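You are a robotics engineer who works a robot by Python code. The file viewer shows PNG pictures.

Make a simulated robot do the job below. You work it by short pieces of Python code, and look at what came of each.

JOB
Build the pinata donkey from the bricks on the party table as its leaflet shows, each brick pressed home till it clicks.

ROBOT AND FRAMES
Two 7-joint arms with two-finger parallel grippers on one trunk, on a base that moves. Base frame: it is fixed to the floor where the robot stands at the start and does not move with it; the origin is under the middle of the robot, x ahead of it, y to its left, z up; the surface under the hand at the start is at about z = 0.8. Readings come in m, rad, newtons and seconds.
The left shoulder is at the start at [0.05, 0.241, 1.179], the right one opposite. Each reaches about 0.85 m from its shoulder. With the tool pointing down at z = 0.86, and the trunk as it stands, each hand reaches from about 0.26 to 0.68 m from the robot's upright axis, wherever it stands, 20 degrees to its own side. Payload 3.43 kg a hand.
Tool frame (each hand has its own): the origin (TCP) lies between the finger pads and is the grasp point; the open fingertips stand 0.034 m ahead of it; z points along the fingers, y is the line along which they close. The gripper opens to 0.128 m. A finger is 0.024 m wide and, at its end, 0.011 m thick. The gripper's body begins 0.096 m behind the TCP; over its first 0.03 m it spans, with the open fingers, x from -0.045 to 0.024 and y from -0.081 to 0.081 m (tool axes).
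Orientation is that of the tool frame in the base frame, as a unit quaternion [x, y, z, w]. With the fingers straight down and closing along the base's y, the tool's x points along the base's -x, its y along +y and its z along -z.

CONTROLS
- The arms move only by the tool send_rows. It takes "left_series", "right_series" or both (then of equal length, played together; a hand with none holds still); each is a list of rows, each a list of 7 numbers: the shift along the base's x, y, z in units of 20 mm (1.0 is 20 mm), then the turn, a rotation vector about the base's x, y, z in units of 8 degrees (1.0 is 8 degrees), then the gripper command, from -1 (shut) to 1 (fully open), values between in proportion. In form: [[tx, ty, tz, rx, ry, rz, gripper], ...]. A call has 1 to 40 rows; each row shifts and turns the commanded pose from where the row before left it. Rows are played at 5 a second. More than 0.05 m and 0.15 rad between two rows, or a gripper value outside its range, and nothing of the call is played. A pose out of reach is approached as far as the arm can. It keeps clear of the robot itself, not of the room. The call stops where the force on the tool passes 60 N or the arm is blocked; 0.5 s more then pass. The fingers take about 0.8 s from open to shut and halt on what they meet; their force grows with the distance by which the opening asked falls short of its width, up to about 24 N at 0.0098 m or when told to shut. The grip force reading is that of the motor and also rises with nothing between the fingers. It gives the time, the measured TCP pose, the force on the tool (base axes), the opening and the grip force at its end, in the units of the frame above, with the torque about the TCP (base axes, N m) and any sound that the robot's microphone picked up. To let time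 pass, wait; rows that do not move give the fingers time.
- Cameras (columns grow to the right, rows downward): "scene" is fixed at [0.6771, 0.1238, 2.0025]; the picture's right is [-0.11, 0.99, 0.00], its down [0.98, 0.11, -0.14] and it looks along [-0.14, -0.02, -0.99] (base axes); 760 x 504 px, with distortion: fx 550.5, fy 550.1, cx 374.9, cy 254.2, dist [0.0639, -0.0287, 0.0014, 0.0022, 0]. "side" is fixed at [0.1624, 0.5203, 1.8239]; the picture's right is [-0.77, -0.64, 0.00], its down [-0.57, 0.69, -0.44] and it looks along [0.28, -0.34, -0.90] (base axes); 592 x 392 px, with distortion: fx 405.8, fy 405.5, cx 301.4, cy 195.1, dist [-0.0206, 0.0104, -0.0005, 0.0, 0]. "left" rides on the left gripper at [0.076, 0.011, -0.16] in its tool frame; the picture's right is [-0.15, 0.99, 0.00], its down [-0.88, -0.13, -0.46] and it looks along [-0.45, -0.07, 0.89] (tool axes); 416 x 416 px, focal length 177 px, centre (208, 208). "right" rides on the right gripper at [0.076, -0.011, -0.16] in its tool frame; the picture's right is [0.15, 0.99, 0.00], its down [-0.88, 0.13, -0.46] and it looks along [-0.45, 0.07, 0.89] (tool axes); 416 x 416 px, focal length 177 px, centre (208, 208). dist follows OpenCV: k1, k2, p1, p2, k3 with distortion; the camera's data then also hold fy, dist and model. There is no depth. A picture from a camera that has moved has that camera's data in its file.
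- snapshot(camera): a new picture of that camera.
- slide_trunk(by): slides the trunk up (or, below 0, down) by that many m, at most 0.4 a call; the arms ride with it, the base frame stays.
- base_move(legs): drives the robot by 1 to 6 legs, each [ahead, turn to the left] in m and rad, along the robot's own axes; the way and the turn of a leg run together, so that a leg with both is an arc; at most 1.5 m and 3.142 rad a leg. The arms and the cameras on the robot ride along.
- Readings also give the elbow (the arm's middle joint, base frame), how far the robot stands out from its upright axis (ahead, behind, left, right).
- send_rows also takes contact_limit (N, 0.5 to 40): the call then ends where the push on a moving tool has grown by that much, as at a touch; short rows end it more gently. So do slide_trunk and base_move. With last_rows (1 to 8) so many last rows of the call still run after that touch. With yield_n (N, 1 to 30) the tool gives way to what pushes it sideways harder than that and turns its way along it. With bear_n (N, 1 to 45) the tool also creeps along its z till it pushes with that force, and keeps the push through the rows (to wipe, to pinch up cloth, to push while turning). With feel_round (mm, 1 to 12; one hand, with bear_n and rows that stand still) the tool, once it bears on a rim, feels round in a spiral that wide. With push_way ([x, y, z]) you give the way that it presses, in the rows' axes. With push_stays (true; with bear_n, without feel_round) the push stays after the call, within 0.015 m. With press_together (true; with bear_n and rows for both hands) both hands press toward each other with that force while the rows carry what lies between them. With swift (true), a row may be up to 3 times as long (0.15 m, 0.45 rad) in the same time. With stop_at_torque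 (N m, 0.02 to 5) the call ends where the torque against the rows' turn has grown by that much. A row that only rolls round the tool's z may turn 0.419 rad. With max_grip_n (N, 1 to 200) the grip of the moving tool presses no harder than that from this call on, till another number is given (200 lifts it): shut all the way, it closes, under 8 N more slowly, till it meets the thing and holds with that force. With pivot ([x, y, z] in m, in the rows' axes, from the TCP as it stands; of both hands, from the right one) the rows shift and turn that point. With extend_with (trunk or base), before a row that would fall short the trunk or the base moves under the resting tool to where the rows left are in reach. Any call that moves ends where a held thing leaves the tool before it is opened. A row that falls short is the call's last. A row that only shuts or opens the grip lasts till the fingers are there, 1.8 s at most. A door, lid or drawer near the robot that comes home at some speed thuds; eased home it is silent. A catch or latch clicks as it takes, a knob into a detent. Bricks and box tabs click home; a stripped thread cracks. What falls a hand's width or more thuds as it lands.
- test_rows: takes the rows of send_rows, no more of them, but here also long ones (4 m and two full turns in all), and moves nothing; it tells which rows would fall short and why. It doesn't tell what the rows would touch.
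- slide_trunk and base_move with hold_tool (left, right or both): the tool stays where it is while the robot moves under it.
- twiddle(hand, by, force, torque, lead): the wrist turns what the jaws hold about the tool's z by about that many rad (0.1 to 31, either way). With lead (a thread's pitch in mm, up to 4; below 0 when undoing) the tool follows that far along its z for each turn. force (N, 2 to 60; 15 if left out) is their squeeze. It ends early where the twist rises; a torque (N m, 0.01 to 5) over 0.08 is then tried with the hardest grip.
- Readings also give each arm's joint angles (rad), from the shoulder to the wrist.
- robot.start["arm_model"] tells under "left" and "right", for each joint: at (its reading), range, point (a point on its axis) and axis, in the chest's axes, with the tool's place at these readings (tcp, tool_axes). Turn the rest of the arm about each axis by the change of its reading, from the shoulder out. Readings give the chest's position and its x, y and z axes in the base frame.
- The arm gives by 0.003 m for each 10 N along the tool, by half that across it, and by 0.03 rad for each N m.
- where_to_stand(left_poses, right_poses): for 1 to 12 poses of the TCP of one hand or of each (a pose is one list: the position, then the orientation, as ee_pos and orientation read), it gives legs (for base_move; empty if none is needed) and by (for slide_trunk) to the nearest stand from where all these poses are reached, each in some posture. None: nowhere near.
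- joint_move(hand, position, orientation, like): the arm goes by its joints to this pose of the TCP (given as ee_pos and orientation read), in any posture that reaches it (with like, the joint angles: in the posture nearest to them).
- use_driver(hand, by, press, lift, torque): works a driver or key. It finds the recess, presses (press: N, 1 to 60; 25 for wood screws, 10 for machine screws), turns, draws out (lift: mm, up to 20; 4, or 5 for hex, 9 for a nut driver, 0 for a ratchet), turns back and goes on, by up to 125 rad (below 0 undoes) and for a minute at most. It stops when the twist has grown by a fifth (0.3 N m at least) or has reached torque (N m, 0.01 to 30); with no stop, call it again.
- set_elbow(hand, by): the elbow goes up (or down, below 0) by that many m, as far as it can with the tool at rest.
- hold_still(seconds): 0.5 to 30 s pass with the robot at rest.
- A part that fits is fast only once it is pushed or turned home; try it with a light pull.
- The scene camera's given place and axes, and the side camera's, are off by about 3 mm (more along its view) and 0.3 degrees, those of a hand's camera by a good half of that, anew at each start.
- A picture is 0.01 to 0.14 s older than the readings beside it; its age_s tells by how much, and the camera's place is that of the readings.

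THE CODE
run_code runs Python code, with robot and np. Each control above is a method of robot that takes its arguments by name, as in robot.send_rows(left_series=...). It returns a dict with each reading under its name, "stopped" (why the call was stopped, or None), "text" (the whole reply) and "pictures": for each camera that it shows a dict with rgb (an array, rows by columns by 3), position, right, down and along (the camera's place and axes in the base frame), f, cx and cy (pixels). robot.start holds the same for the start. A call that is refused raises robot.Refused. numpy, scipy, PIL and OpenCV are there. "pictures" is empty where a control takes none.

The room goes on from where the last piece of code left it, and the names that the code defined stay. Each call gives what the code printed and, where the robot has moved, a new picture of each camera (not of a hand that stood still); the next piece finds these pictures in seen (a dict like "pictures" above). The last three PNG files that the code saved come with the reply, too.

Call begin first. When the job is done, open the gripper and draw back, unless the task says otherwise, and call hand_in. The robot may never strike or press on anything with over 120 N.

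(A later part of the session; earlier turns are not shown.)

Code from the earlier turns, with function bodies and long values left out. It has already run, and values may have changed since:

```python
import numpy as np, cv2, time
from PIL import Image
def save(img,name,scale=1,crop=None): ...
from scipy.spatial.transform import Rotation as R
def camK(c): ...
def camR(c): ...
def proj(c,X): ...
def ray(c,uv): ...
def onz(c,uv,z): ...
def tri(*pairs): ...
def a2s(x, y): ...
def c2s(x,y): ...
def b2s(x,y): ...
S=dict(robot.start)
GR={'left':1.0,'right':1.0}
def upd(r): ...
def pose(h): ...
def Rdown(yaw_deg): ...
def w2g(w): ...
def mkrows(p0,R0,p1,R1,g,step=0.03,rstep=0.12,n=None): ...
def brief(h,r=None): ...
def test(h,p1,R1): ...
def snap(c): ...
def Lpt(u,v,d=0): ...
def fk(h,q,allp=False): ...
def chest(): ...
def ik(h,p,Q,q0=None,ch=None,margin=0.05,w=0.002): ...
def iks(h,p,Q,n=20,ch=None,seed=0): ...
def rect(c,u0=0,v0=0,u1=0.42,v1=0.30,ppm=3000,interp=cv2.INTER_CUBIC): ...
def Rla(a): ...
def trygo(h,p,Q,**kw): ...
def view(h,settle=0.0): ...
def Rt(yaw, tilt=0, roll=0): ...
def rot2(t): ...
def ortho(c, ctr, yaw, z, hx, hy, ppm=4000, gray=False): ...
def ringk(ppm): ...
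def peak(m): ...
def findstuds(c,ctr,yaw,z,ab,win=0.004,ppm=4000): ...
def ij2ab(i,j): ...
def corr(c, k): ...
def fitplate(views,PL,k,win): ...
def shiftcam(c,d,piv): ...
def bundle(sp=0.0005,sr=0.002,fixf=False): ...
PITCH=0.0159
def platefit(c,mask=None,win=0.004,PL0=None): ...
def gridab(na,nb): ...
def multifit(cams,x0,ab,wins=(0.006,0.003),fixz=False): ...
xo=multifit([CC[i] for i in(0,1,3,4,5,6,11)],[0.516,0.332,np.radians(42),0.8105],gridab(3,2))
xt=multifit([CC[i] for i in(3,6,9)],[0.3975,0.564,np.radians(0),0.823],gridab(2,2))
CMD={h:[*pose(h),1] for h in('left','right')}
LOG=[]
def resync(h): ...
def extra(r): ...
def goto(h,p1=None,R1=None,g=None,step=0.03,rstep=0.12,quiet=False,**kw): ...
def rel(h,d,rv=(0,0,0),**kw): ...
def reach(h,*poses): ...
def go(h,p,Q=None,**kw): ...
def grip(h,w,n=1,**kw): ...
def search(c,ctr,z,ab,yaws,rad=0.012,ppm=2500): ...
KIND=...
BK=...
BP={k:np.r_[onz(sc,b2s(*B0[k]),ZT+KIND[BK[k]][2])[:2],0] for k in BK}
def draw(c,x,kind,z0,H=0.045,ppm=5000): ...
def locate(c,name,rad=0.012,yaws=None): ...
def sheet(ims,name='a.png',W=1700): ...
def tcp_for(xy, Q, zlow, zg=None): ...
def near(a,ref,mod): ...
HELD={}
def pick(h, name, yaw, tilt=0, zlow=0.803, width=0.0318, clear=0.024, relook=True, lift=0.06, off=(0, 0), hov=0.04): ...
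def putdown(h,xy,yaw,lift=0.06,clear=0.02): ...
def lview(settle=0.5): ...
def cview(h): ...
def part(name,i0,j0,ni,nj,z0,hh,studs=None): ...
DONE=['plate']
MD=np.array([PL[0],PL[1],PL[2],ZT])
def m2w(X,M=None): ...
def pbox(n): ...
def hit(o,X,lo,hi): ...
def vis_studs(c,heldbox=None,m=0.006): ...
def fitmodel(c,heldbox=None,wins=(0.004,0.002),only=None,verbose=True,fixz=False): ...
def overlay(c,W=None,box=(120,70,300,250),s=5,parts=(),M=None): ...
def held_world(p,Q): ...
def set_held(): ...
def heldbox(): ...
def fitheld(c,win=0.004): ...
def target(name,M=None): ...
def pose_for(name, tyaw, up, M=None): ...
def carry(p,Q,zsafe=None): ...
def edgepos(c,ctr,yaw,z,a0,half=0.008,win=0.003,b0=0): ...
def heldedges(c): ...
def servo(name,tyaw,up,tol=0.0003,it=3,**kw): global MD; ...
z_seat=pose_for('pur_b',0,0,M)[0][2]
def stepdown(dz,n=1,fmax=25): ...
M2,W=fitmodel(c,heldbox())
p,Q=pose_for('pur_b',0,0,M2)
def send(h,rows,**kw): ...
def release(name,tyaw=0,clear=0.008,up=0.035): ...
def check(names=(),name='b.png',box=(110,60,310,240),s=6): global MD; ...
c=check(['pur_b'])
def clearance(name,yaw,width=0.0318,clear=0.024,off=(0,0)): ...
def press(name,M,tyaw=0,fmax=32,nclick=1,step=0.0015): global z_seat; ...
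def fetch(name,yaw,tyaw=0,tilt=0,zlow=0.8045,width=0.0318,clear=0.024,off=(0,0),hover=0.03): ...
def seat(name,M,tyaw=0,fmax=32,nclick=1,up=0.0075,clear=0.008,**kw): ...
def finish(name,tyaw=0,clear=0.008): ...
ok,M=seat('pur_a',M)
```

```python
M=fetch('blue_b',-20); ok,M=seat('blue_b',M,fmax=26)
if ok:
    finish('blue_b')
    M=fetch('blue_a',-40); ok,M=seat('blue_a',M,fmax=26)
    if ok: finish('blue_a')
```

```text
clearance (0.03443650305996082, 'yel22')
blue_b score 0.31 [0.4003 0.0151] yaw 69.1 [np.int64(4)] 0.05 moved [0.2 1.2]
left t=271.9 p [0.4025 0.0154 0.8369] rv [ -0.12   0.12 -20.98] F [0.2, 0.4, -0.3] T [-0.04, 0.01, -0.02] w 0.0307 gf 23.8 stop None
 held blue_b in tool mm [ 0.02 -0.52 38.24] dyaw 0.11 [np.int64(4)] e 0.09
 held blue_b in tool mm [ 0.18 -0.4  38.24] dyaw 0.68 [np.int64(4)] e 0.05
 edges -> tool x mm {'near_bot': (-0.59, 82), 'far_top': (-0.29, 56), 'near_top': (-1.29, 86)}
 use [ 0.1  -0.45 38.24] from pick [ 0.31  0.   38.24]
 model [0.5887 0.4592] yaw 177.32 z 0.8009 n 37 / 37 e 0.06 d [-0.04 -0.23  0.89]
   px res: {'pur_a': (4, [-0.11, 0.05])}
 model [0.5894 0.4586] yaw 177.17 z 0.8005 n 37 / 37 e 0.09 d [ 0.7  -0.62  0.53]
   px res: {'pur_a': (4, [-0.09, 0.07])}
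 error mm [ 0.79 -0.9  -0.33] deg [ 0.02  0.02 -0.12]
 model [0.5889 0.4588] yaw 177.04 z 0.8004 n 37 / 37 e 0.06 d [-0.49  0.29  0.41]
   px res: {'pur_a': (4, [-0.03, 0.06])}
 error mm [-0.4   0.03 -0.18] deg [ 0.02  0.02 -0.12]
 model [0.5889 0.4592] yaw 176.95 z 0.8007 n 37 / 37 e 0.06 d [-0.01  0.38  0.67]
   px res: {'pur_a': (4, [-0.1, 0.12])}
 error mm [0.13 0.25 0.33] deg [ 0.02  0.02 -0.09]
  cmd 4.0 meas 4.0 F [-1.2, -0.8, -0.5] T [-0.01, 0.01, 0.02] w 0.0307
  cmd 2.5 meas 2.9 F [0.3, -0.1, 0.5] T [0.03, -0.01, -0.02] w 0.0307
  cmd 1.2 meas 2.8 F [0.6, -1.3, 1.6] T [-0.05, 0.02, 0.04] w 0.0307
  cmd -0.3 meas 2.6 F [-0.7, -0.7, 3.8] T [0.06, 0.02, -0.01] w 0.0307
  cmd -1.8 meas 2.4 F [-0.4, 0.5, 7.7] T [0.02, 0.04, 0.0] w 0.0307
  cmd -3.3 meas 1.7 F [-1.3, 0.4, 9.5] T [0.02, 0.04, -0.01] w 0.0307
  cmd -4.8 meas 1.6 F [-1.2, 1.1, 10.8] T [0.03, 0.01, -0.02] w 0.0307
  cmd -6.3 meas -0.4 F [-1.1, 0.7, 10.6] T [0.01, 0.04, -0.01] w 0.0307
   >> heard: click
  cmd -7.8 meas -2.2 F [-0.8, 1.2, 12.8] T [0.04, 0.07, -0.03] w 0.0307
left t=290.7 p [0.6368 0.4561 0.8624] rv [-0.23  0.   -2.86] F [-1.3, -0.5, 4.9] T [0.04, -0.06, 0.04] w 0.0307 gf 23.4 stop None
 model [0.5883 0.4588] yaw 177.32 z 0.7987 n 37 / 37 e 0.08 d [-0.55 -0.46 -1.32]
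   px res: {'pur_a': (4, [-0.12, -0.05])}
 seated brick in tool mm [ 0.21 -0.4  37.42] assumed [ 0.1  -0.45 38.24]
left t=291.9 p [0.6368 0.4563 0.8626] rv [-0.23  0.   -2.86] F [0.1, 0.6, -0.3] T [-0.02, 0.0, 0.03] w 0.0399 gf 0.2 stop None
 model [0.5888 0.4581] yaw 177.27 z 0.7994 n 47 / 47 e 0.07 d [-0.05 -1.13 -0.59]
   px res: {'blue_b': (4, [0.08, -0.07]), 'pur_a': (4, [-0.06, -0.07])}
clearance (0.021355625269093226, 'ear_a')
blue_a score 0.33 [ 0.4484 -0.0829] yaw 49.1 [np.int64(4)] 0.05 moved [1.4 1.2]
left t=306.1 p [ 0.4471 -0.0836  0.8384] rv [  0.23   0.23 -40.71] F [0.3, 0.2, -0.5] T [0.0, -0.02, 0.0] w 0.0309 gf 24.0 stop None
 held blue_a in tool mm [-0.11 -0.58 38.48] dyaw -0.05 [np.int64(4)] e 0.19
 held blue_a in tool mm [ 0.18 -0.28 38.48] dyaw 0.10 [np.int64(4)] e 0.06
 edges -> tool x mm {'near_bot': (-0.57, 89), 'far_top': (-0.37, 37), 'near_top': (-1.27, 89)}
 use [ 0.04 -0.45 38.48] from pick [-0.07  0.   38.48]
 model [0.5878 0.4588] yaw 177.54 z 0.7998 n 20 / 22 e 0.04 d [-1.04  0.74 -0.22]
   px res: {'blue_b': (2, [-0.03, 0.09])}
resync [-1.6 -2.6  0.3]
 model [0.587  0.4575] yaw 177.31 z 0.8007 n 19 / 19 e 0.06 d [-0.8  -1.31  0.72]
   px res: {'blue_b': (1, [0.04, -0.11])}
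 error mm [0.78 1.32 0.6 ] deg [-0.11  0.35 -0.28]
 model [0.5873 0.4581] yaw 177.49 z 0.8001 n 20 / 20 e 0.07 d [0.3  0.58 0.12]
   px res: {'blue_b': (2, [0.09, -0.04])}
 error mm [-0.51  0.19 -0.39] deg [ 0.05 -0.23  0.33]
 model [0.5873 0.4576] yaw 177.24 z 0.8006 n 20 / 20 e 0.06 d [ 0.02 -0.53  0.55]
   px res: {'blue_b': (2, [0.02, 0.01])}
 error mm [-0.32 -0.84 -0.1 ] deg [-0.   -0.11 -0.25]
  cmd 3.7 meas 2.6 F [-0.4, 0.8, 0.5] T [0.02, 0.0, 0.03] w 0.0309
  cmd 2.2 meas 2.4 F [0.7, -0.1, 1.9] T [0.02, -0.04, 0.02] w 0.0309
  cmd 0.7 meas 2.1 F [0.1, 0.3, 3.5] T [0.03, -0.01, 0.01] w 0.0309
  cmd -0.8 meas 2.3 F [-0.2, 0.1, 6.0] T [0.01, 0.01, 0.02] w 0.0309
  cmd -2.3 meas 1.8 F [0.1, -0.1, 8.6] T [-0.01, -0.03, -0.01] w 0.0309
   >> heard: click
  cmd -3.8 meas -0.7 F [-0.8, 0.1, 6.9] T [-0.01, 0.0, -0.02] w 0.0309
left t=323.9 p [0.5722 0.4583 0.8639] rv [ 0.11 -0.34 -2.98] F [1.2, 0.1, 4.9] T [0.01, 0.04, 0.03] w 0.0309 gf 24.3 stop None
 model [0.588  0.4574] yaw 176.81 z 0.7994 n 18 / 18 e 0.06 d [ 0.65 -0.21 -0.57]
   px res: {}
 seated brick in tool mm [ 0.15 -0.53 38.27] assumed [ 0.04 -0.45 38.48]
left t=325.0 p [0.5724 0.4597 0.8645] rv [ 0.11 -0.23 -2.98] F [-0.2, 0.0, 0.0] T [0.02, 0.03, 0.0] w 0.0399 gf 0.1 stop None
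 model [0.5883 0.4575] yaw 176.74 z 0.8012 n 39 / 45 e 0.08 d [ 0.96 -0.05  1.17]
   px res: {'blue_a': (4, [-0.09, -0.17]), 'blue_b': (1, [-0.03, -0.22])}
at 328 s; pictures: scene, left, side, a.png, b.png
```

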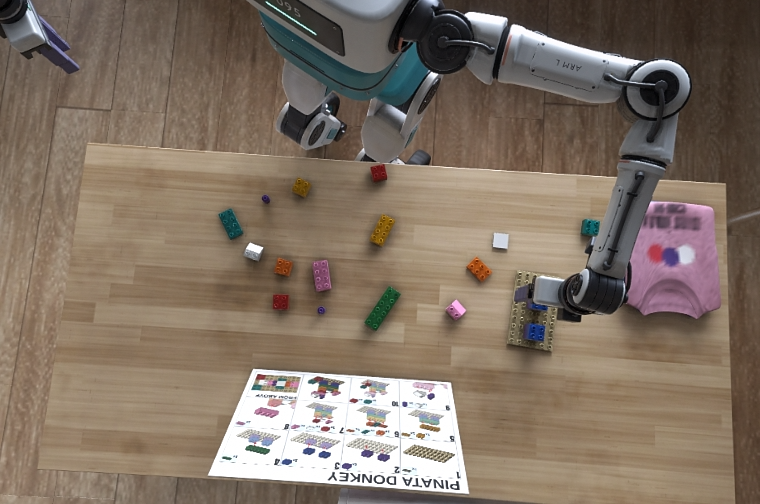

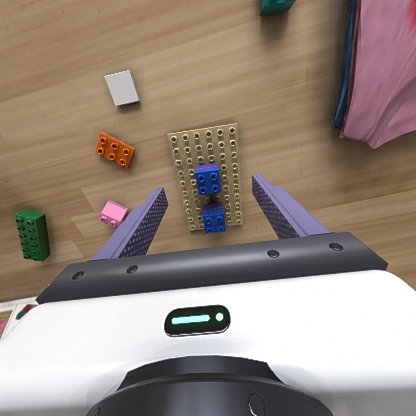

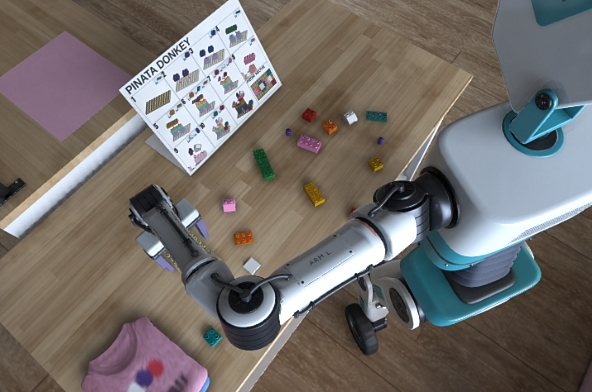

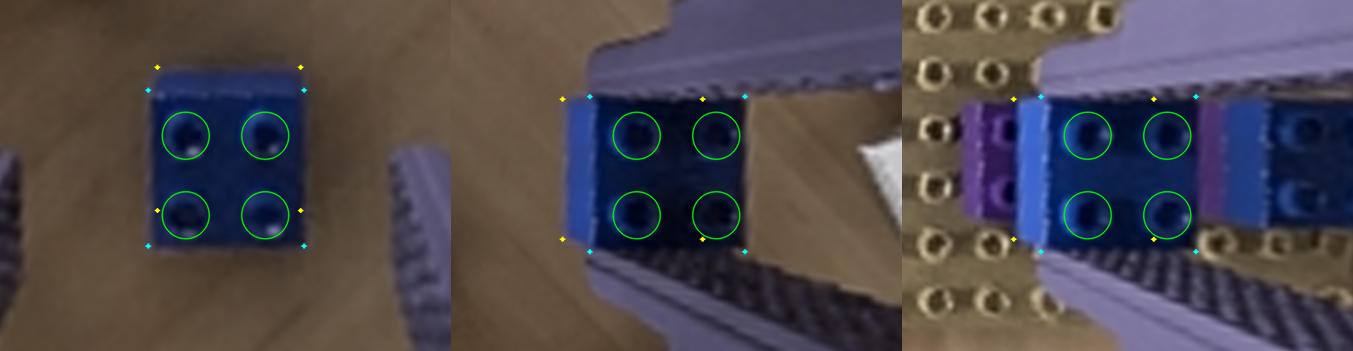

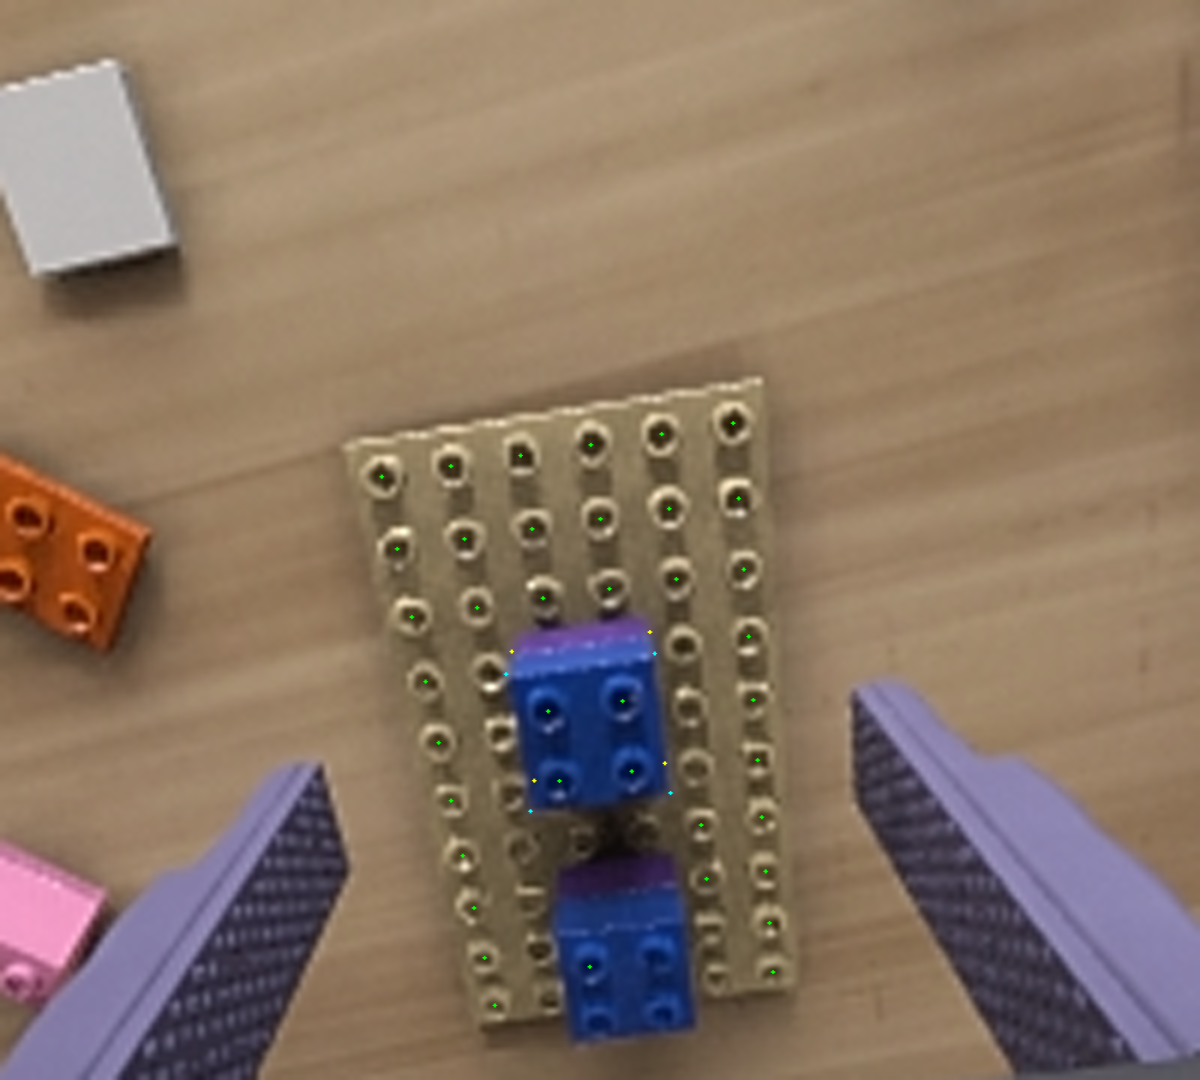

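```python
def press(name,M,tyaw=0,fmax=32,fmin=0,step=0.0015):
    global z_seat
    z_seat=pose_for(name,tyaw,0,M)[0][2]; g=GR['left']; clicks=0
    dz=CMD['left'][0][2]-(z_seat+0.004); lat=np.zeros(2)
    for k in range(45):
        r=send('left',[[lat[0]/0.02,lat[1]/0.02,-dz/0.02,0,0,0,g]]+[[0,0,0,0,0,0,g]]*2)
        p,Q=pose('left'); F=np.array(S['left_force'])
        print('  cmd %.1f meas %.1f'%((CMD['left'][0][2]-z_seat)*1000,(p[2]-z_seat)*1000),'F',S['left_force'],'T',S['left_wrist_torque'],'w',S['left_width'])
        clicks+=r['text'].count('click')
        if clicks and F[2]>=fmin: return True
        if r['stopped'] or F[2]>fmax or np.linalg.norm(F[:2])>10: return False
        if p[2]-z_seat<-0.0035: print('sank too far'); return False
        dz=step; lat=np.clip(F[:2]*0.00008,-0.0003,0.0003)*(np.abs(F[:2])>1.2)*(F[2]>4)
    return False
M=fetch('green',-28); ok,M=seat('green',M,fmax=36,nclick=24)
print(ok)
c=lview(0); Image.fromarray(overlay(c,None,parts=['green'],M=M,box=(130,100,290,240),s=7)).save('b.png')
```

```text
clearance (0.07447265259744495, 'pink24')
green score 0.48 [0.6219 0.1336] yaw 152.0 [np.int64(12)] 0.08 moved [ 0.8 -0.2]
left t=337.3 p [0.6224 0.1334 0.8391] rv [ -0.23   0.23 -27.91] F [0.4, -0.4, -1.0] T [-0.01, 0.01, -0.01] w 0.0309 gf 23.9 stop None
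 held green in tool mm [ 0.6  -0.67 38.59] dyaw -0.10 [np.int64(12)] e 0.09
 held green in tool mm [ 0.73 -0.5  38.59] dyaw -0.10 [np.int64(12)] e 0.06
 edges -> tool x mm {'near_bot': (0.19, 106), 'far_top': (-0.01, 42), 'near_top': (-0.41, 105)}
 use [ 0.67 -0.45 38.59] from pick [ 0.09  0.   38.59]
 model [0.5888 0.4583] yaw 176.64 z 0.8009 n 24 / 24 e 0.06 d [0.49 0.74 0.94]
   px res: {}
 model [0.5891 0.4578] yaw 176.50 z 0.8003 n 22 / 22 e 0.04 d [ 0.32 -0.52  0.31]
   px res: {}
 error mm [ 0.33 -0.59 -0.64] deg [-0.01  0.01 -0.14]
 model [0.5883 0.4581] yaw 176.35 z 0.8010 n 22 / 22 e 0.05 d [-0.77  0.35  0.98]
   px res: {}
 error mm [-0.81  0.26  0.68] deg [-0.01  0.01 -0.16]
 model [0.5884 0.4583] yaw 176.73 z 0.8006 n 22 / 22 e 0.05 d [0.1  0.18 0.61]
   px res: {}
 error mm [ 0.2   0.33 -0.35] deg [-0.01  0.01  0.38]
  cmd 4.0 meas 3.9 F [-1.0, -0.5, -0.8] T [0.05, 0.02, -0.01] w 0.0309
  cmd 2.5 meas 3.8 F [1.4, 0.7, 2.4] T [-0.03, 0.04, -0.03] w 0.0309
  cmd 1.0 meas 3.7 F [0.2, 0.6, 3.8] T [-0.02, 0.1, -0.01] w 0.0309
  cmd -0.5 meas 3.6 F [0.8, 0.4, 8.6] T [-0.05, 0.21, -0.03] w 0.0309
  cmd -2.0 meas 3.5 F [0.8, 1.4, 10.9] T [-0.06, 0.26, -0.01] w 0.0309
  cmd -3.5 meas 3.5 F [1.3, 0.9, 12.5] T [-0.09, 0.3, -0.01] w 0.0309
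  cmd -5.0 meas 1.7 F [0.2, 0.7, 16.2] T [-0.14, 0.21, -0.08] w 0.0309
  cmd -6.5 meas 1.6 F [-0.5, 2.6, 17.4] T [-0.11, 0.26, -0.12] w 0.0309
  cmd -8.0 meas 1.4 F [-0.6, 1.1, 19.8] T [-0.15, 0.26, -0.05] w 0.0309
  cmd -9.5 meas 0.2 F [-2.3, 0.5, 18.3] T [-0.01, 0.05, 0.02] w 0.0309
   >> heard: click
  cmd -11.0 meas -1.3 F [-0.8, -0.2, 20.0] T [0.02, -0.13, -0.01] w 0.0309
  cmd -12.5 meas -1.3 F [-0.3, 0.1, 21.8] T [0.0, -0.06, -0.01] w 0.0309
  cmd -14.0 meas -1.3 F [-2.2, 0.5, 25.9] T [0.0, -0.05, -0.04] w 0.0309
True
at 356 s; pictures: scene, left, side, a.png, b.png
```

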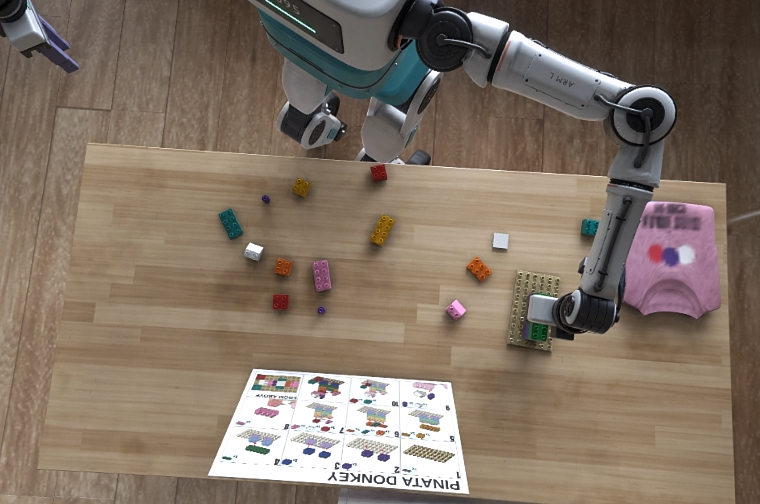

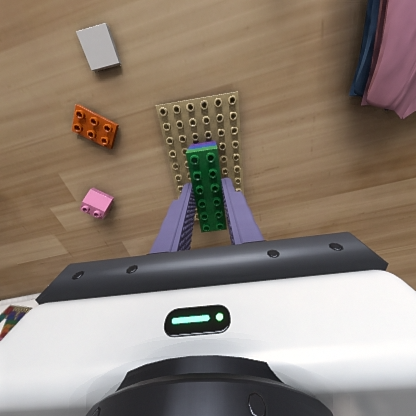

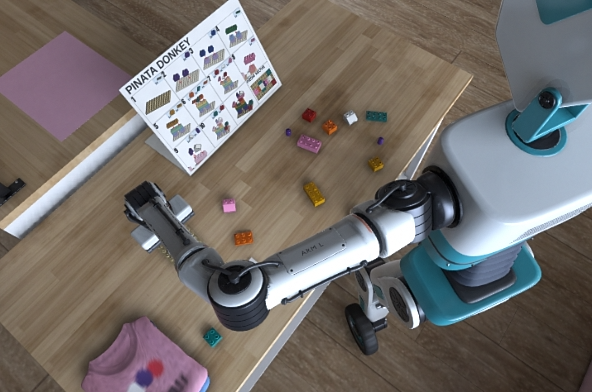

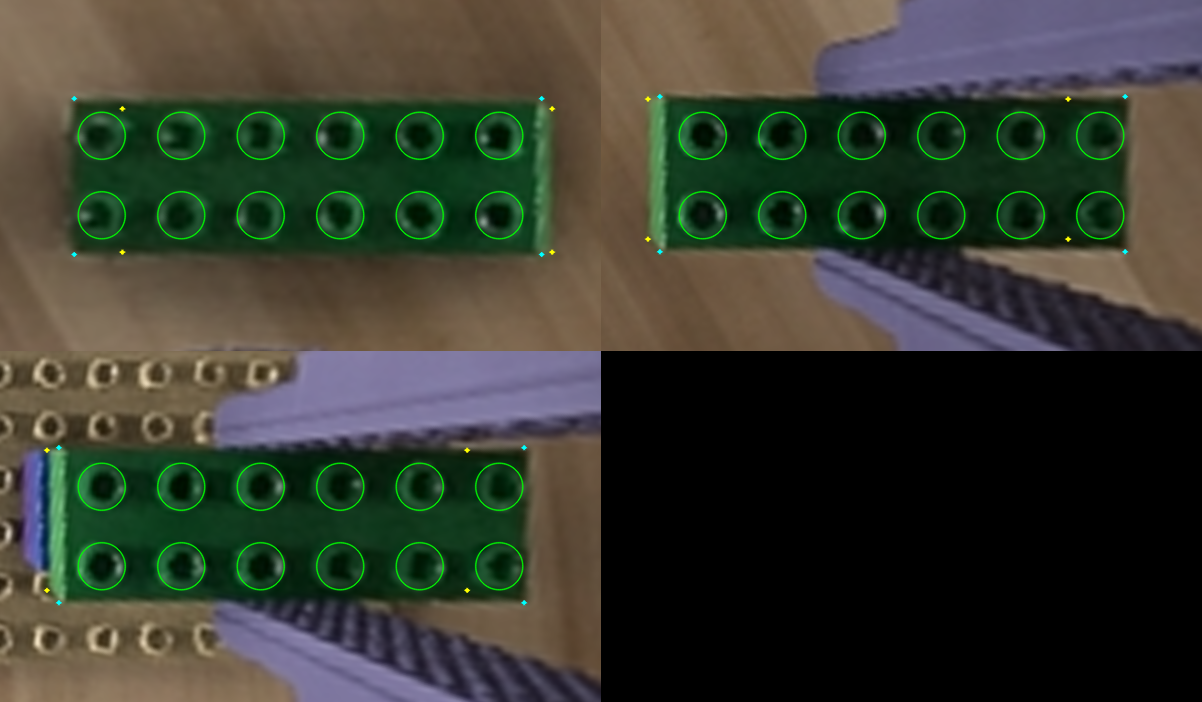

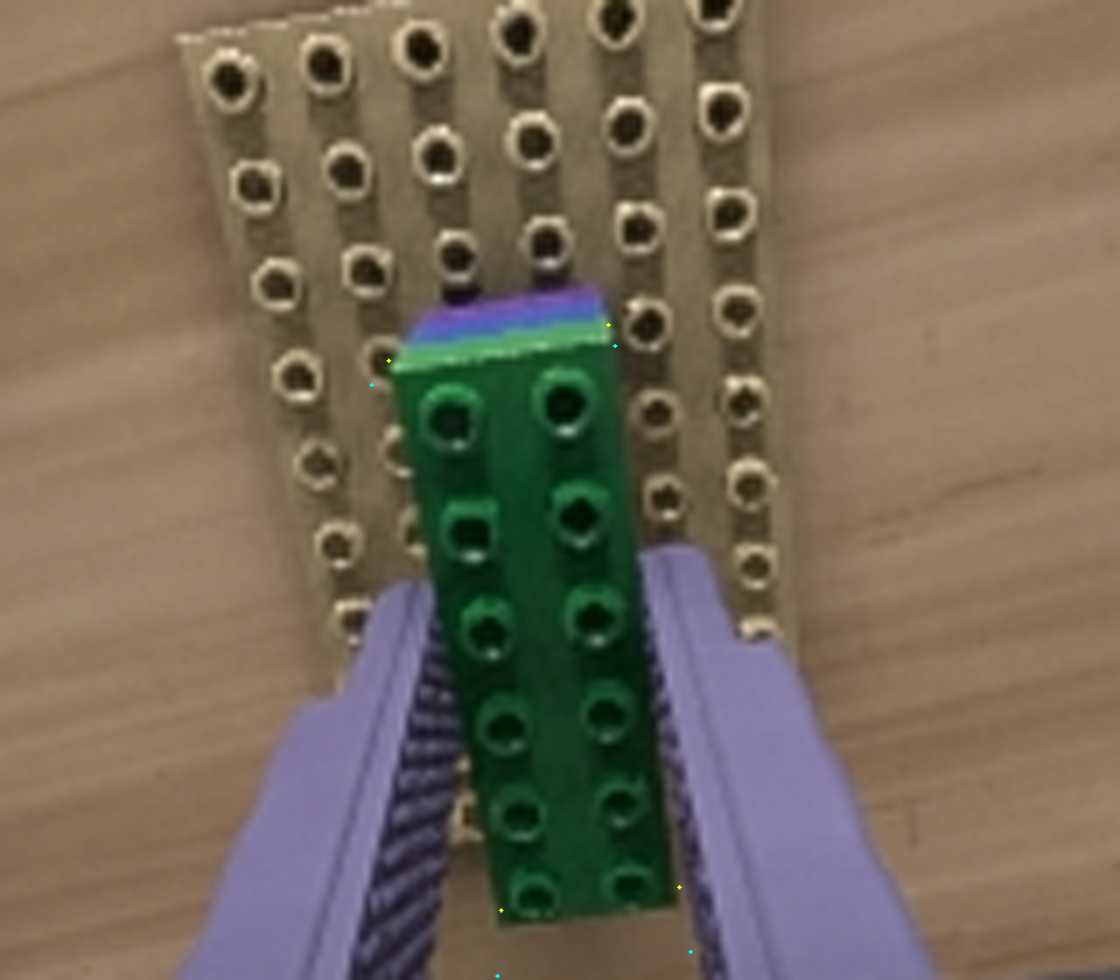

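```python
finish('green',0)
M=fetch('yel24',-20); ok,M=seat('yel24',M,fmax=36,nclick=22)
if ok:
    finish('yel24')
    M=fetch('yel22',-20); ok,M=seat('yel22',M,fmax=26,nclick=12)
    if ok: finish('yel22')
```

```text
left t=357.6 p [0.605  0.4584 0.8829] rv [ 0.   -0.23 -3.67] F [0.0, 0.1, 2.1] T [0.04, -0.2, 0.03] w 0.0309 gf 23.7 stop None
 model [0.5879 0.4584] yaw 176.15 z 0.8000 n 22 / 22 e 0.05 d [-0.56  0.13 -0.01]
   px res: {}
 seated brick in tool mm [ 1.08 -0.55 37.38] assumed [ 0.67 -0.45 38.59]
left t=358.4 p [0.6048 0.4574 0.8829] rv [ 0.11  0.34 -3.67] F [1.0, 0.1, 0.5] T [-0.02, 0.02, -0.01] w 0.0399 gf 0.0 stop None
 model [0.5879 0.4582] yaw 176.15 z 0.8004 n 43 / 44 e 0.07 d [-0.5  -0.1   0.35]
   px res: {'green': (12, [0.03, -0.04])}
clearance (0.08414059301236607, 'red_a')
yel24 score 0.44 [0.4505 0.1148] yaw 159.8 [np.int64(8)] 0.07 moved [-0.2  0.8]
left t=371.3 p [0.4516 0.1157 0.8365] rv [  0.    -0.12 -20.04] F [0.3, 0.5, -0.2] T [0.0, 0.01, 0.0] w 0.031 gf 23.7 stop None
 held yel24 in tool mm [-0.04 -0.52 38.19] dyaw -0.60 [np.int64(8)] e 0.06
 held yel24 in tool mm [-0.05 -0.5  38.19] dyaw -0.49 [np.int64(8)] e 0.06
 edges -> tool x mm {'near_bot': (-0.7, 129), 'far_top': (-0.8, 15), 'near_top': (-1.4, 119)}
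 use [-0.05 -0.45 38.19] from pick [ 0.1   0.   38.19]
 model [0.5882 0.4577] yaw 176.42 z 0.8011 n 28 / 29 e 0.06 d [ 0.24 -0.48  1.14]
   px res: {'green': (4, [0.07, 0.14])}
 model [0.5877 0.4571] yaw 176.28 z 0.8006 n 30 / 30 e 0.07 d [-0.44 -0.64  0.63]
   px res: {'green': (4, [0.13, -0.02])}
 error mm [-0.47 -0.8  -0.49] deg [ 0.    0.01 -0.15]
 model [0.5882 0.4573] yaw 176.04 z 0.8006 n 30 / 30 e 0.05 d [0.52 0.22 0.63]
   px res: {'green': (4, [0.12, -0.03])}
 error mm [0.57 0.1  0.04] deg [-0.01  0.02 -0.24]
 model [0.5876 0.4574] yaw 176.36 z 0.8005 n 30 / 30 e 0.07 d [-0.64  0.15  0.54]
   px res: {'green': (4, [0.16, 0.06])}
 error mm [-0.55  0.15  0.01] deg [-0.01  0.01  0.32]
  cmd 4.0 meas 4.0 F [-0.1, 0.4, 0.3] T [-0.01, -0.01, 0.03] w 0.031
  cmd 2.6 meas 3.9 F [-0.2, 0.2, 0.3] T [0.03, -0.03, 0.03] w 0.031
  cmd 1.1 meas 3.5 F [-1.1, -0.1, 4.0] T [0.02, -0.02, -0.04] w 0.031
  cmd -0.4 meas 3.4 F [-0.6, 0.6, 6.6] T [-0.06, -0.01, 0.02] w 0.031
  cmd -1.9 meas 2.6 F [-1.3, 0.1, 7.5] T [0.02, 0.03, -0.03] w 0.031
  cmd -3.4 meas 2.4 F [-1.3, 1.2, 11.5] T [-0.03, 0.02, -0.04] w 0.031
  cmd -4.9 meas 2.3 F [0.6, 1.2, 12.1] T [0.01, 0.0, -0.04] w 0.031
  cmd -6.4 meas 2.2 F [1.0, 1.0, 16.2] T [-0.02, 0.05, -0.07] w 0.031
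  cmd -7.9 meas 2.1 F [0.2, 0.4, 18.1] T [-0.01, -0.01, -0.06] w 0.031
   >> heard: click
  cmd -9.4 meas -0.5 F [-0.3, 0.8, 15.9] T [0.03, 0.03, -0.08] w 0.031
  cmd -10.9 meas -0.6 F [-2.4, 0.8, 19.6] T [0.02, 0.05, -0.06] w 0.031
  cmd -12.4 meas -0.6 F [0.7, -0.2, 22.9] T [-0.04, 0.11, -0.07] w 0.031
left t=392.1 p [0.6198 0.456  0.9023] rv [ 0.    0.11 -3.55] F [0.8, 0.1, 1.0] T [0.02, -0.13, -0.03] w 0.031 gf 23.5 stop None
 model [0.5873 0.4577] yaw 176.08 z 0.8003 n 30 / 30 e 0.09 d [-0.33  0.3   0.33]
   px res: {'green': (4, [0.13, 0.08])}
 seated brick in tool mm [ 0.08 -0.57 37.23] assumed [-0.05 -0.45 38.19]
left t=392.9 p [0.6194 0.4551 0.9012] rv [ 0.    0.11 -3.55] F [-0.6, 0.2, -0.6] T [-0.02, -0.01, 0.0] w 0.0401 gf 0.1 stop None
 model [0.5881 0.4571] yaw 176.08 z 0.8000 n 43 / 44 e 0.08 d [ 0.53 -0.31  0.04]
   px res: {'green': (4, [0.06, -0.01]), 'yel24': (8, [0.08, -0.02])}
clearance (0.03898583382442838, 'ear_a')
yel22 score 0.34 [ 0.3748 -0.0738] yaw 70.3 [np.int64(4)] 0.04 moved [0.6 1.1]
left t=407.5 p [ 0.3754 -0.0745  0.8381] rv [ -0.12   0.   -19.7 ] F [0.3, 0.2, 0.6] T [-0.01, -0.01, 0.01] w 0.0312 gf 24.1 stop None
 held yel22 in tool mm [-0.86 -0.5  38.41] dyaw 0.90 [np.int64(4)] e 0.10
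resync [-3.  -0.8  0. ]
 held yel22 in tool mm [-0.65 -0.39 38.4 ] dyaw 0.40 [np.int64(4)] e 0.09
 edges -> tool x mm {'near_bot': (-1.33, 130), 'far_top': (-1.33, 36), 'near_top': (-1.93, 125)}
 use [-0.75 -0.45 38.4 ] from pick [ 0.07  0.   38.41]
 model [0.5862 0.4582] yaw 176.11 z 0.8013 n 23 / 24 e 0.08 d [-1.95  1.03  1.26]
   px res: {'yel24': (3, [0.03, 0.1])}
   >> stopped in row 3 (left hand): the force on the tool changed by as much as was asked; the commanded pose now lies on the row's line, as far along as the tool got
left t=417.6 p [0.5726 0.4571 0.921 ] rv [ 0.   -0.23 -3.67] F [-1.4, 1.3, 1.2] T [0.0, 0.02, -0.03] w 0.0312 gf 24.1 stop stopped in row 3 (left hand): the force on the tool changed by as much as was asked; the commanded pose now lies on the row's line, as far along as the tool got
Traceback (most recent call last):
  File "code34", line 6, in <module>
    M=fetch('yel22',-20); ok,M=seat('yel22',M,fmax=26,nclick=12)
                               ~~~~^^^^^^^^^^^^^^^^^^^^^^^^^^^^^
  File "code31", line 38, in seat
    p,Q=pose_for(name,tyaw,up,M); go('left',p,Q,step=0.008,contact_limit=5,quiet=True)
                                  ~~^^^^^^^^^^^^^^^^^^^^^^^^^^^^^^^^^^^^^^^^^^^^^^^^^^
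  File "code17", line 41, in go
    if r['stopped']: raise RuntimeError('stopped')
                     ^^^^^^^^^^^^^^^^^^^^^^^^^^^^^
RuntimeError: stopped
at 418 s; pictures: scene, left, side, b.png, a.png
```

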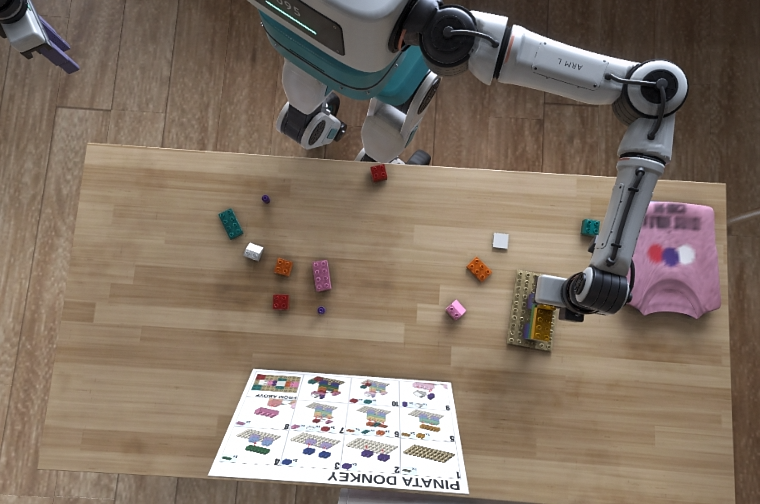

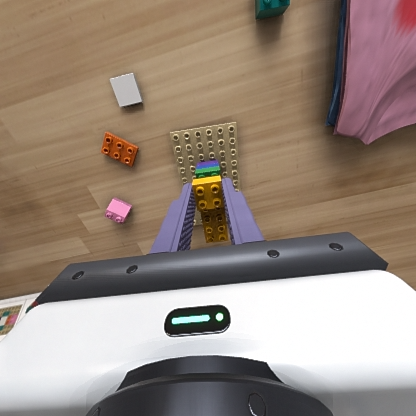

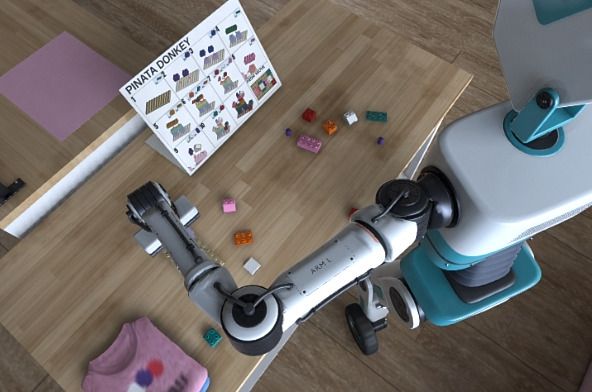

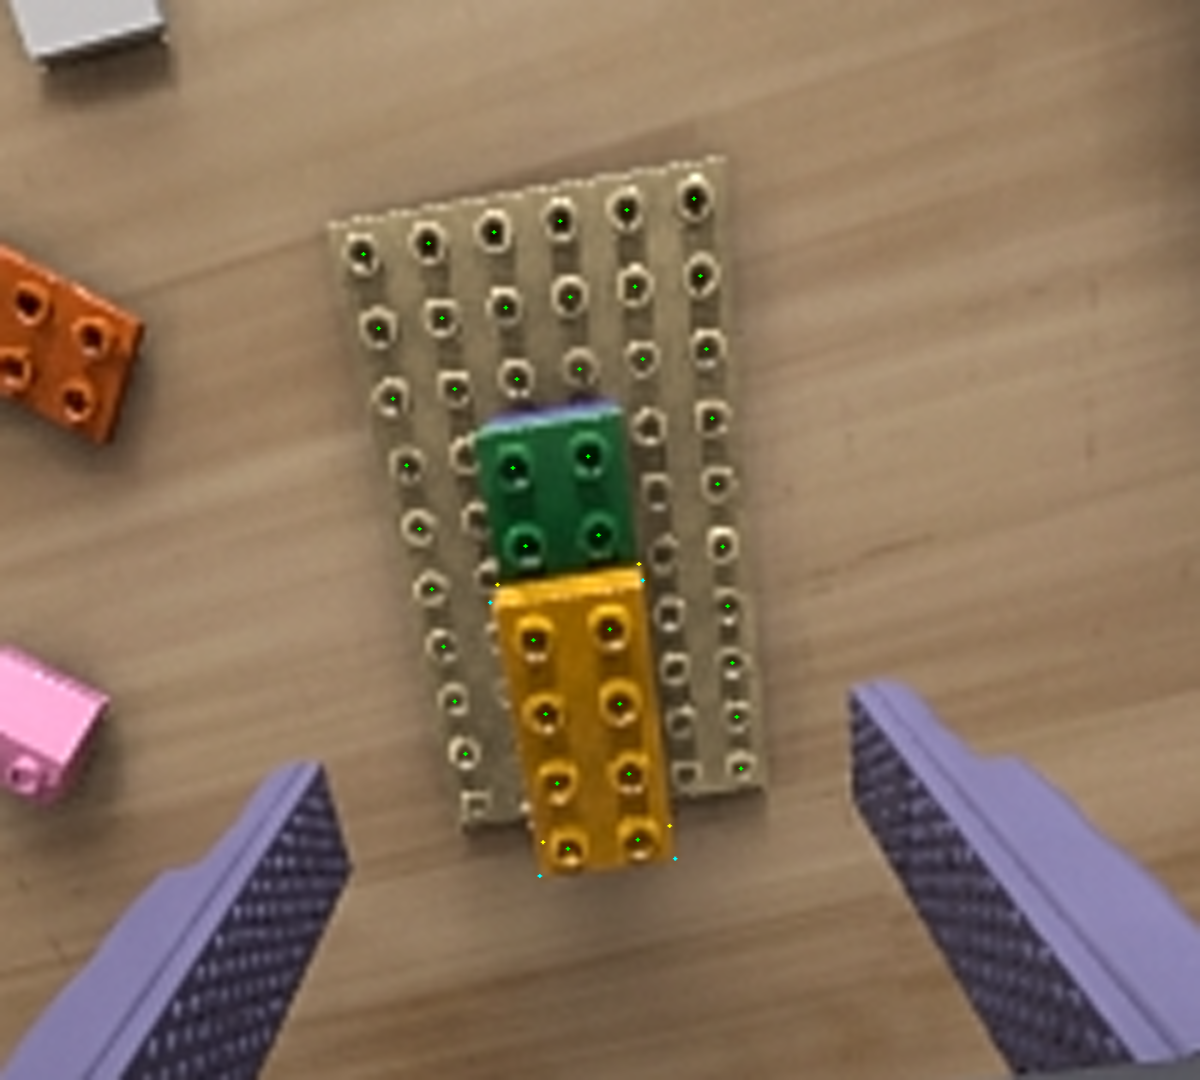

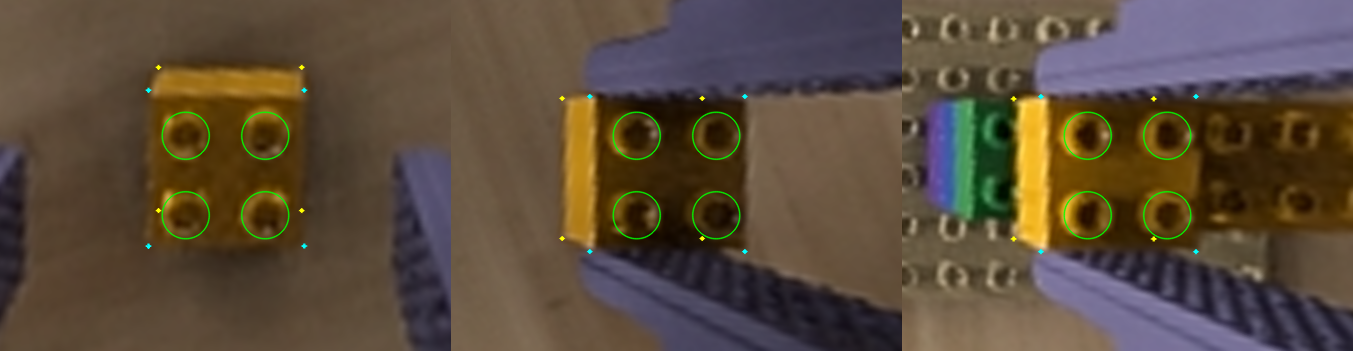

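```python
def send(h,rows,**kw):
    r=upd(robot.send_rows(**{h+'_series':rows},**kw)); GR[h]=rows[-1][6]; LOG.append(r['text']); extra(r)
    p,Q,n=CMD[h]; pm,Qm=pose(h)
    for w in rows:
        p=p+np.array(w[:3])*0.02; Q=R.from_rotvec(np.array(w[3:6])*np.radians(8))*Q
    if r['stopped'] or 'bear_n' in kw: CMD[h]=[pm,Q if (Qm*Q.inv()).magnitude()<0.01 else Qm,1]
    elif np.linalg.norm(S[h+'_force'])>2.2: CMD[h]=[p,Q,n]
    elif np.linalg.norm(pm-p)>0.006: print('resync',((pm-p)*1000).round(1)); resync(h)
    else:
        n=min(n+1,12); CMD[h]=[p+(pm-p)/n,R.from_rotvec((Qm*Q.inv()).as_rotvec()/n)*Q,n]
    return r
def abw(o): return np.r_[rot2(MD[2])@np.array(o,float),0]
def servo(name,tyaw,up,tol=0.0003,it=3,bias=(0,0),**kw):
    global MD
    for k in range(it):
        c=lview(); M,W=fitmodel(c,heldbox(),**kw); MD[:3]=M[:3]
        p,Q=pose_for(name,tyaw,up,M); p=p+abw(bias); d=p-CMD['left'][0]; dy=np.degrees((Q*CMD['left'][1].inv()).as_rotvec())
        print(' error mm',(d*1000).round(2),'deg',dy.round(2))
        if np.linalg.norm(d[:2])<tol and abs(d[2])<0.001 and abs(dy[2])<0.4: break
        if np.linalg.norm(d[:2])<0.001: p[:2]-=0.3*d[:2]
        if abs(dy[2])<0.4: Q=CMD['left'][1]
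        goto('left',p,Q,step=0.008,quiet=True,contact_limit=5)
    return c,M,W
def seat(name,M,tyaw=0,fmax=32,fmin=0,up=0.0075,side=(0,0),**kw):
    side=np.array(side,float); p,Q=pose_for(name,tyaw,up,M); p=p+abw(side)
    if side.any(): go('left',np.r_[p[:2],CMD['left'][0][2]],Q,quiet=True)
    go('left',p,Q,step=0.008,contact_limit=5,quiet=True)
    c,M,W=servo(name,tyaw,up,tol=0.0004,bias=side*0.1,**kw)
    ok=press(name,M,tyaw,fmax,fmin)
    return ok,M
rel('left',[0,0,0.008],quiet=True); c=lview(); im=fitheld(c); M,W=fitmodel(c,heldbox()); MD[:3]=M[:3]
H=HELD['left']; print(H['bt'])
if abs(H['meas'][-1][0]-H['bt'][0])<0.0006:
    ok,M=seat('yel22',M,fmax=26,fmin=12,side=(0.0025,0))
    if ok: finish('yel22')
```

```text
held yel22 in tool mm [-0.5  -0.44 38.4 ] dyaw 0.46 [np.int64(4)] e 0.15
 model [0.5877 0.4566] yaw 176.00 z 0.8010 n 22 / 22 e 0.07 d [ 1.57 -1.53  0.99]
   px res: {'yel24': (2, [-0.06, 0.12])}
[-0.0008 -0.0004  0.0384]
 model [0.5876 0.4574] yaw 176.31 z 0.8001 n 23 / 24 e 0.06 d [-0.17  0.73  0.13]
   px res: {'yel24': (3, [0.02, 0.0])}
 error mm [ 1.71  0.31 -0.94] deg [ 0.03 -0.09  0.35]
 model [0.5882 0.4574] yaw 176.19 z 0.7999 n 23 / 24 e 0.09 d [ 0.63  0.03 -0.14]
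   px res: {'yel24': (3, [0.02, 0.05])}
 error mm [ 0.72  0.19 -0.22] deg [ 0.04 -0.14  0.24]
 model [0.5877 0.4576] yaw 176.16 z 0.8002 n 24 / 24 e 0.08 d [-0.53  0.22  0.2 ]
   px res: {'yel24': (4, [0.03, -0.01])}
 error mm [-0.41  0.09  0.13] deg [ 0.05 -0.17  0.22]
  cmd 4.0 meas 4.1 F [0.3, 0.3, -0.3] T [0.01, 0.02, 0.0] w 0.0312
  cmd 2.5 meas 2.5 F [-1.3, 0.0, 1.5] T [-0.05, 0.0, 0.01] w 0.0312
  cmd 1.0 meas 2.3 F [0.1, 1.3, 4.3] T [0.0, 0.0, 0.02] w 0.0312
  cmd -0.5 meas 2.1 F [-0.8, 1.2, 6.4] T [0.02, 0.01, 0.0] w 0.0312
  cmd -2.0 meas 2.6 F [-0.9, -0.1, 9.4] T [0.01, 0.03, 0.0] w 0.0312
  cmd -3.5 meas 1.2 F [0.0, 0.9, 9.2] T [0.02, -0.01, 0.01] w 0.0312
   >> heard: click
  cmd -5.0 meas -0.9 F [-0.1, 0.4, 8.7] T [0.06, -0.02, 0.0] w 0.0312
  cmd -6.5 meas -0.9 F [0.3, 0.8, 12.8] T [0.02, 0.01, -0.04] w 0.0312
left t=429.4 p [0.5708 0.4595 0.9017] rv [ 0.    0.11 -4.13] F [-0.6, 0.3, 4.8] T [-0.02, -0.11, -0.02] w 0.0312 gf 24.1 stop None
 model [0.5873 0.4578] yaw 176.27 z 0.7993 n 24 / 24 e 0.07 d [-0.39  0.14 -0.72]
   px res: {'yel24': (4, [0.03, 0.1])}
 seated brick in tool mm [-0.51 -0.51 37.82] assumed [-0.75 -0.45 38.4 ]
left t=430.6 p [0.5706 0.4596 0.9018] rv [ 0.    0.23 -4.13] F [-0.6, 0.3, -0.4] T [0.01, -0.02, 0.0] w 0.04 gf 0.1 stop None
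 model [0.5872 0.457 ] yaw 176.30 z 0.8007 n 40 / 44 e 0.07 d [-0.43 -0.64  0.74]
   px res: {'yel22': (4, [0.07, 0.06]), 'yel24': (8, [0.02, 0.03])}
at 434 s; pictures: scene, left, side, b.png
```

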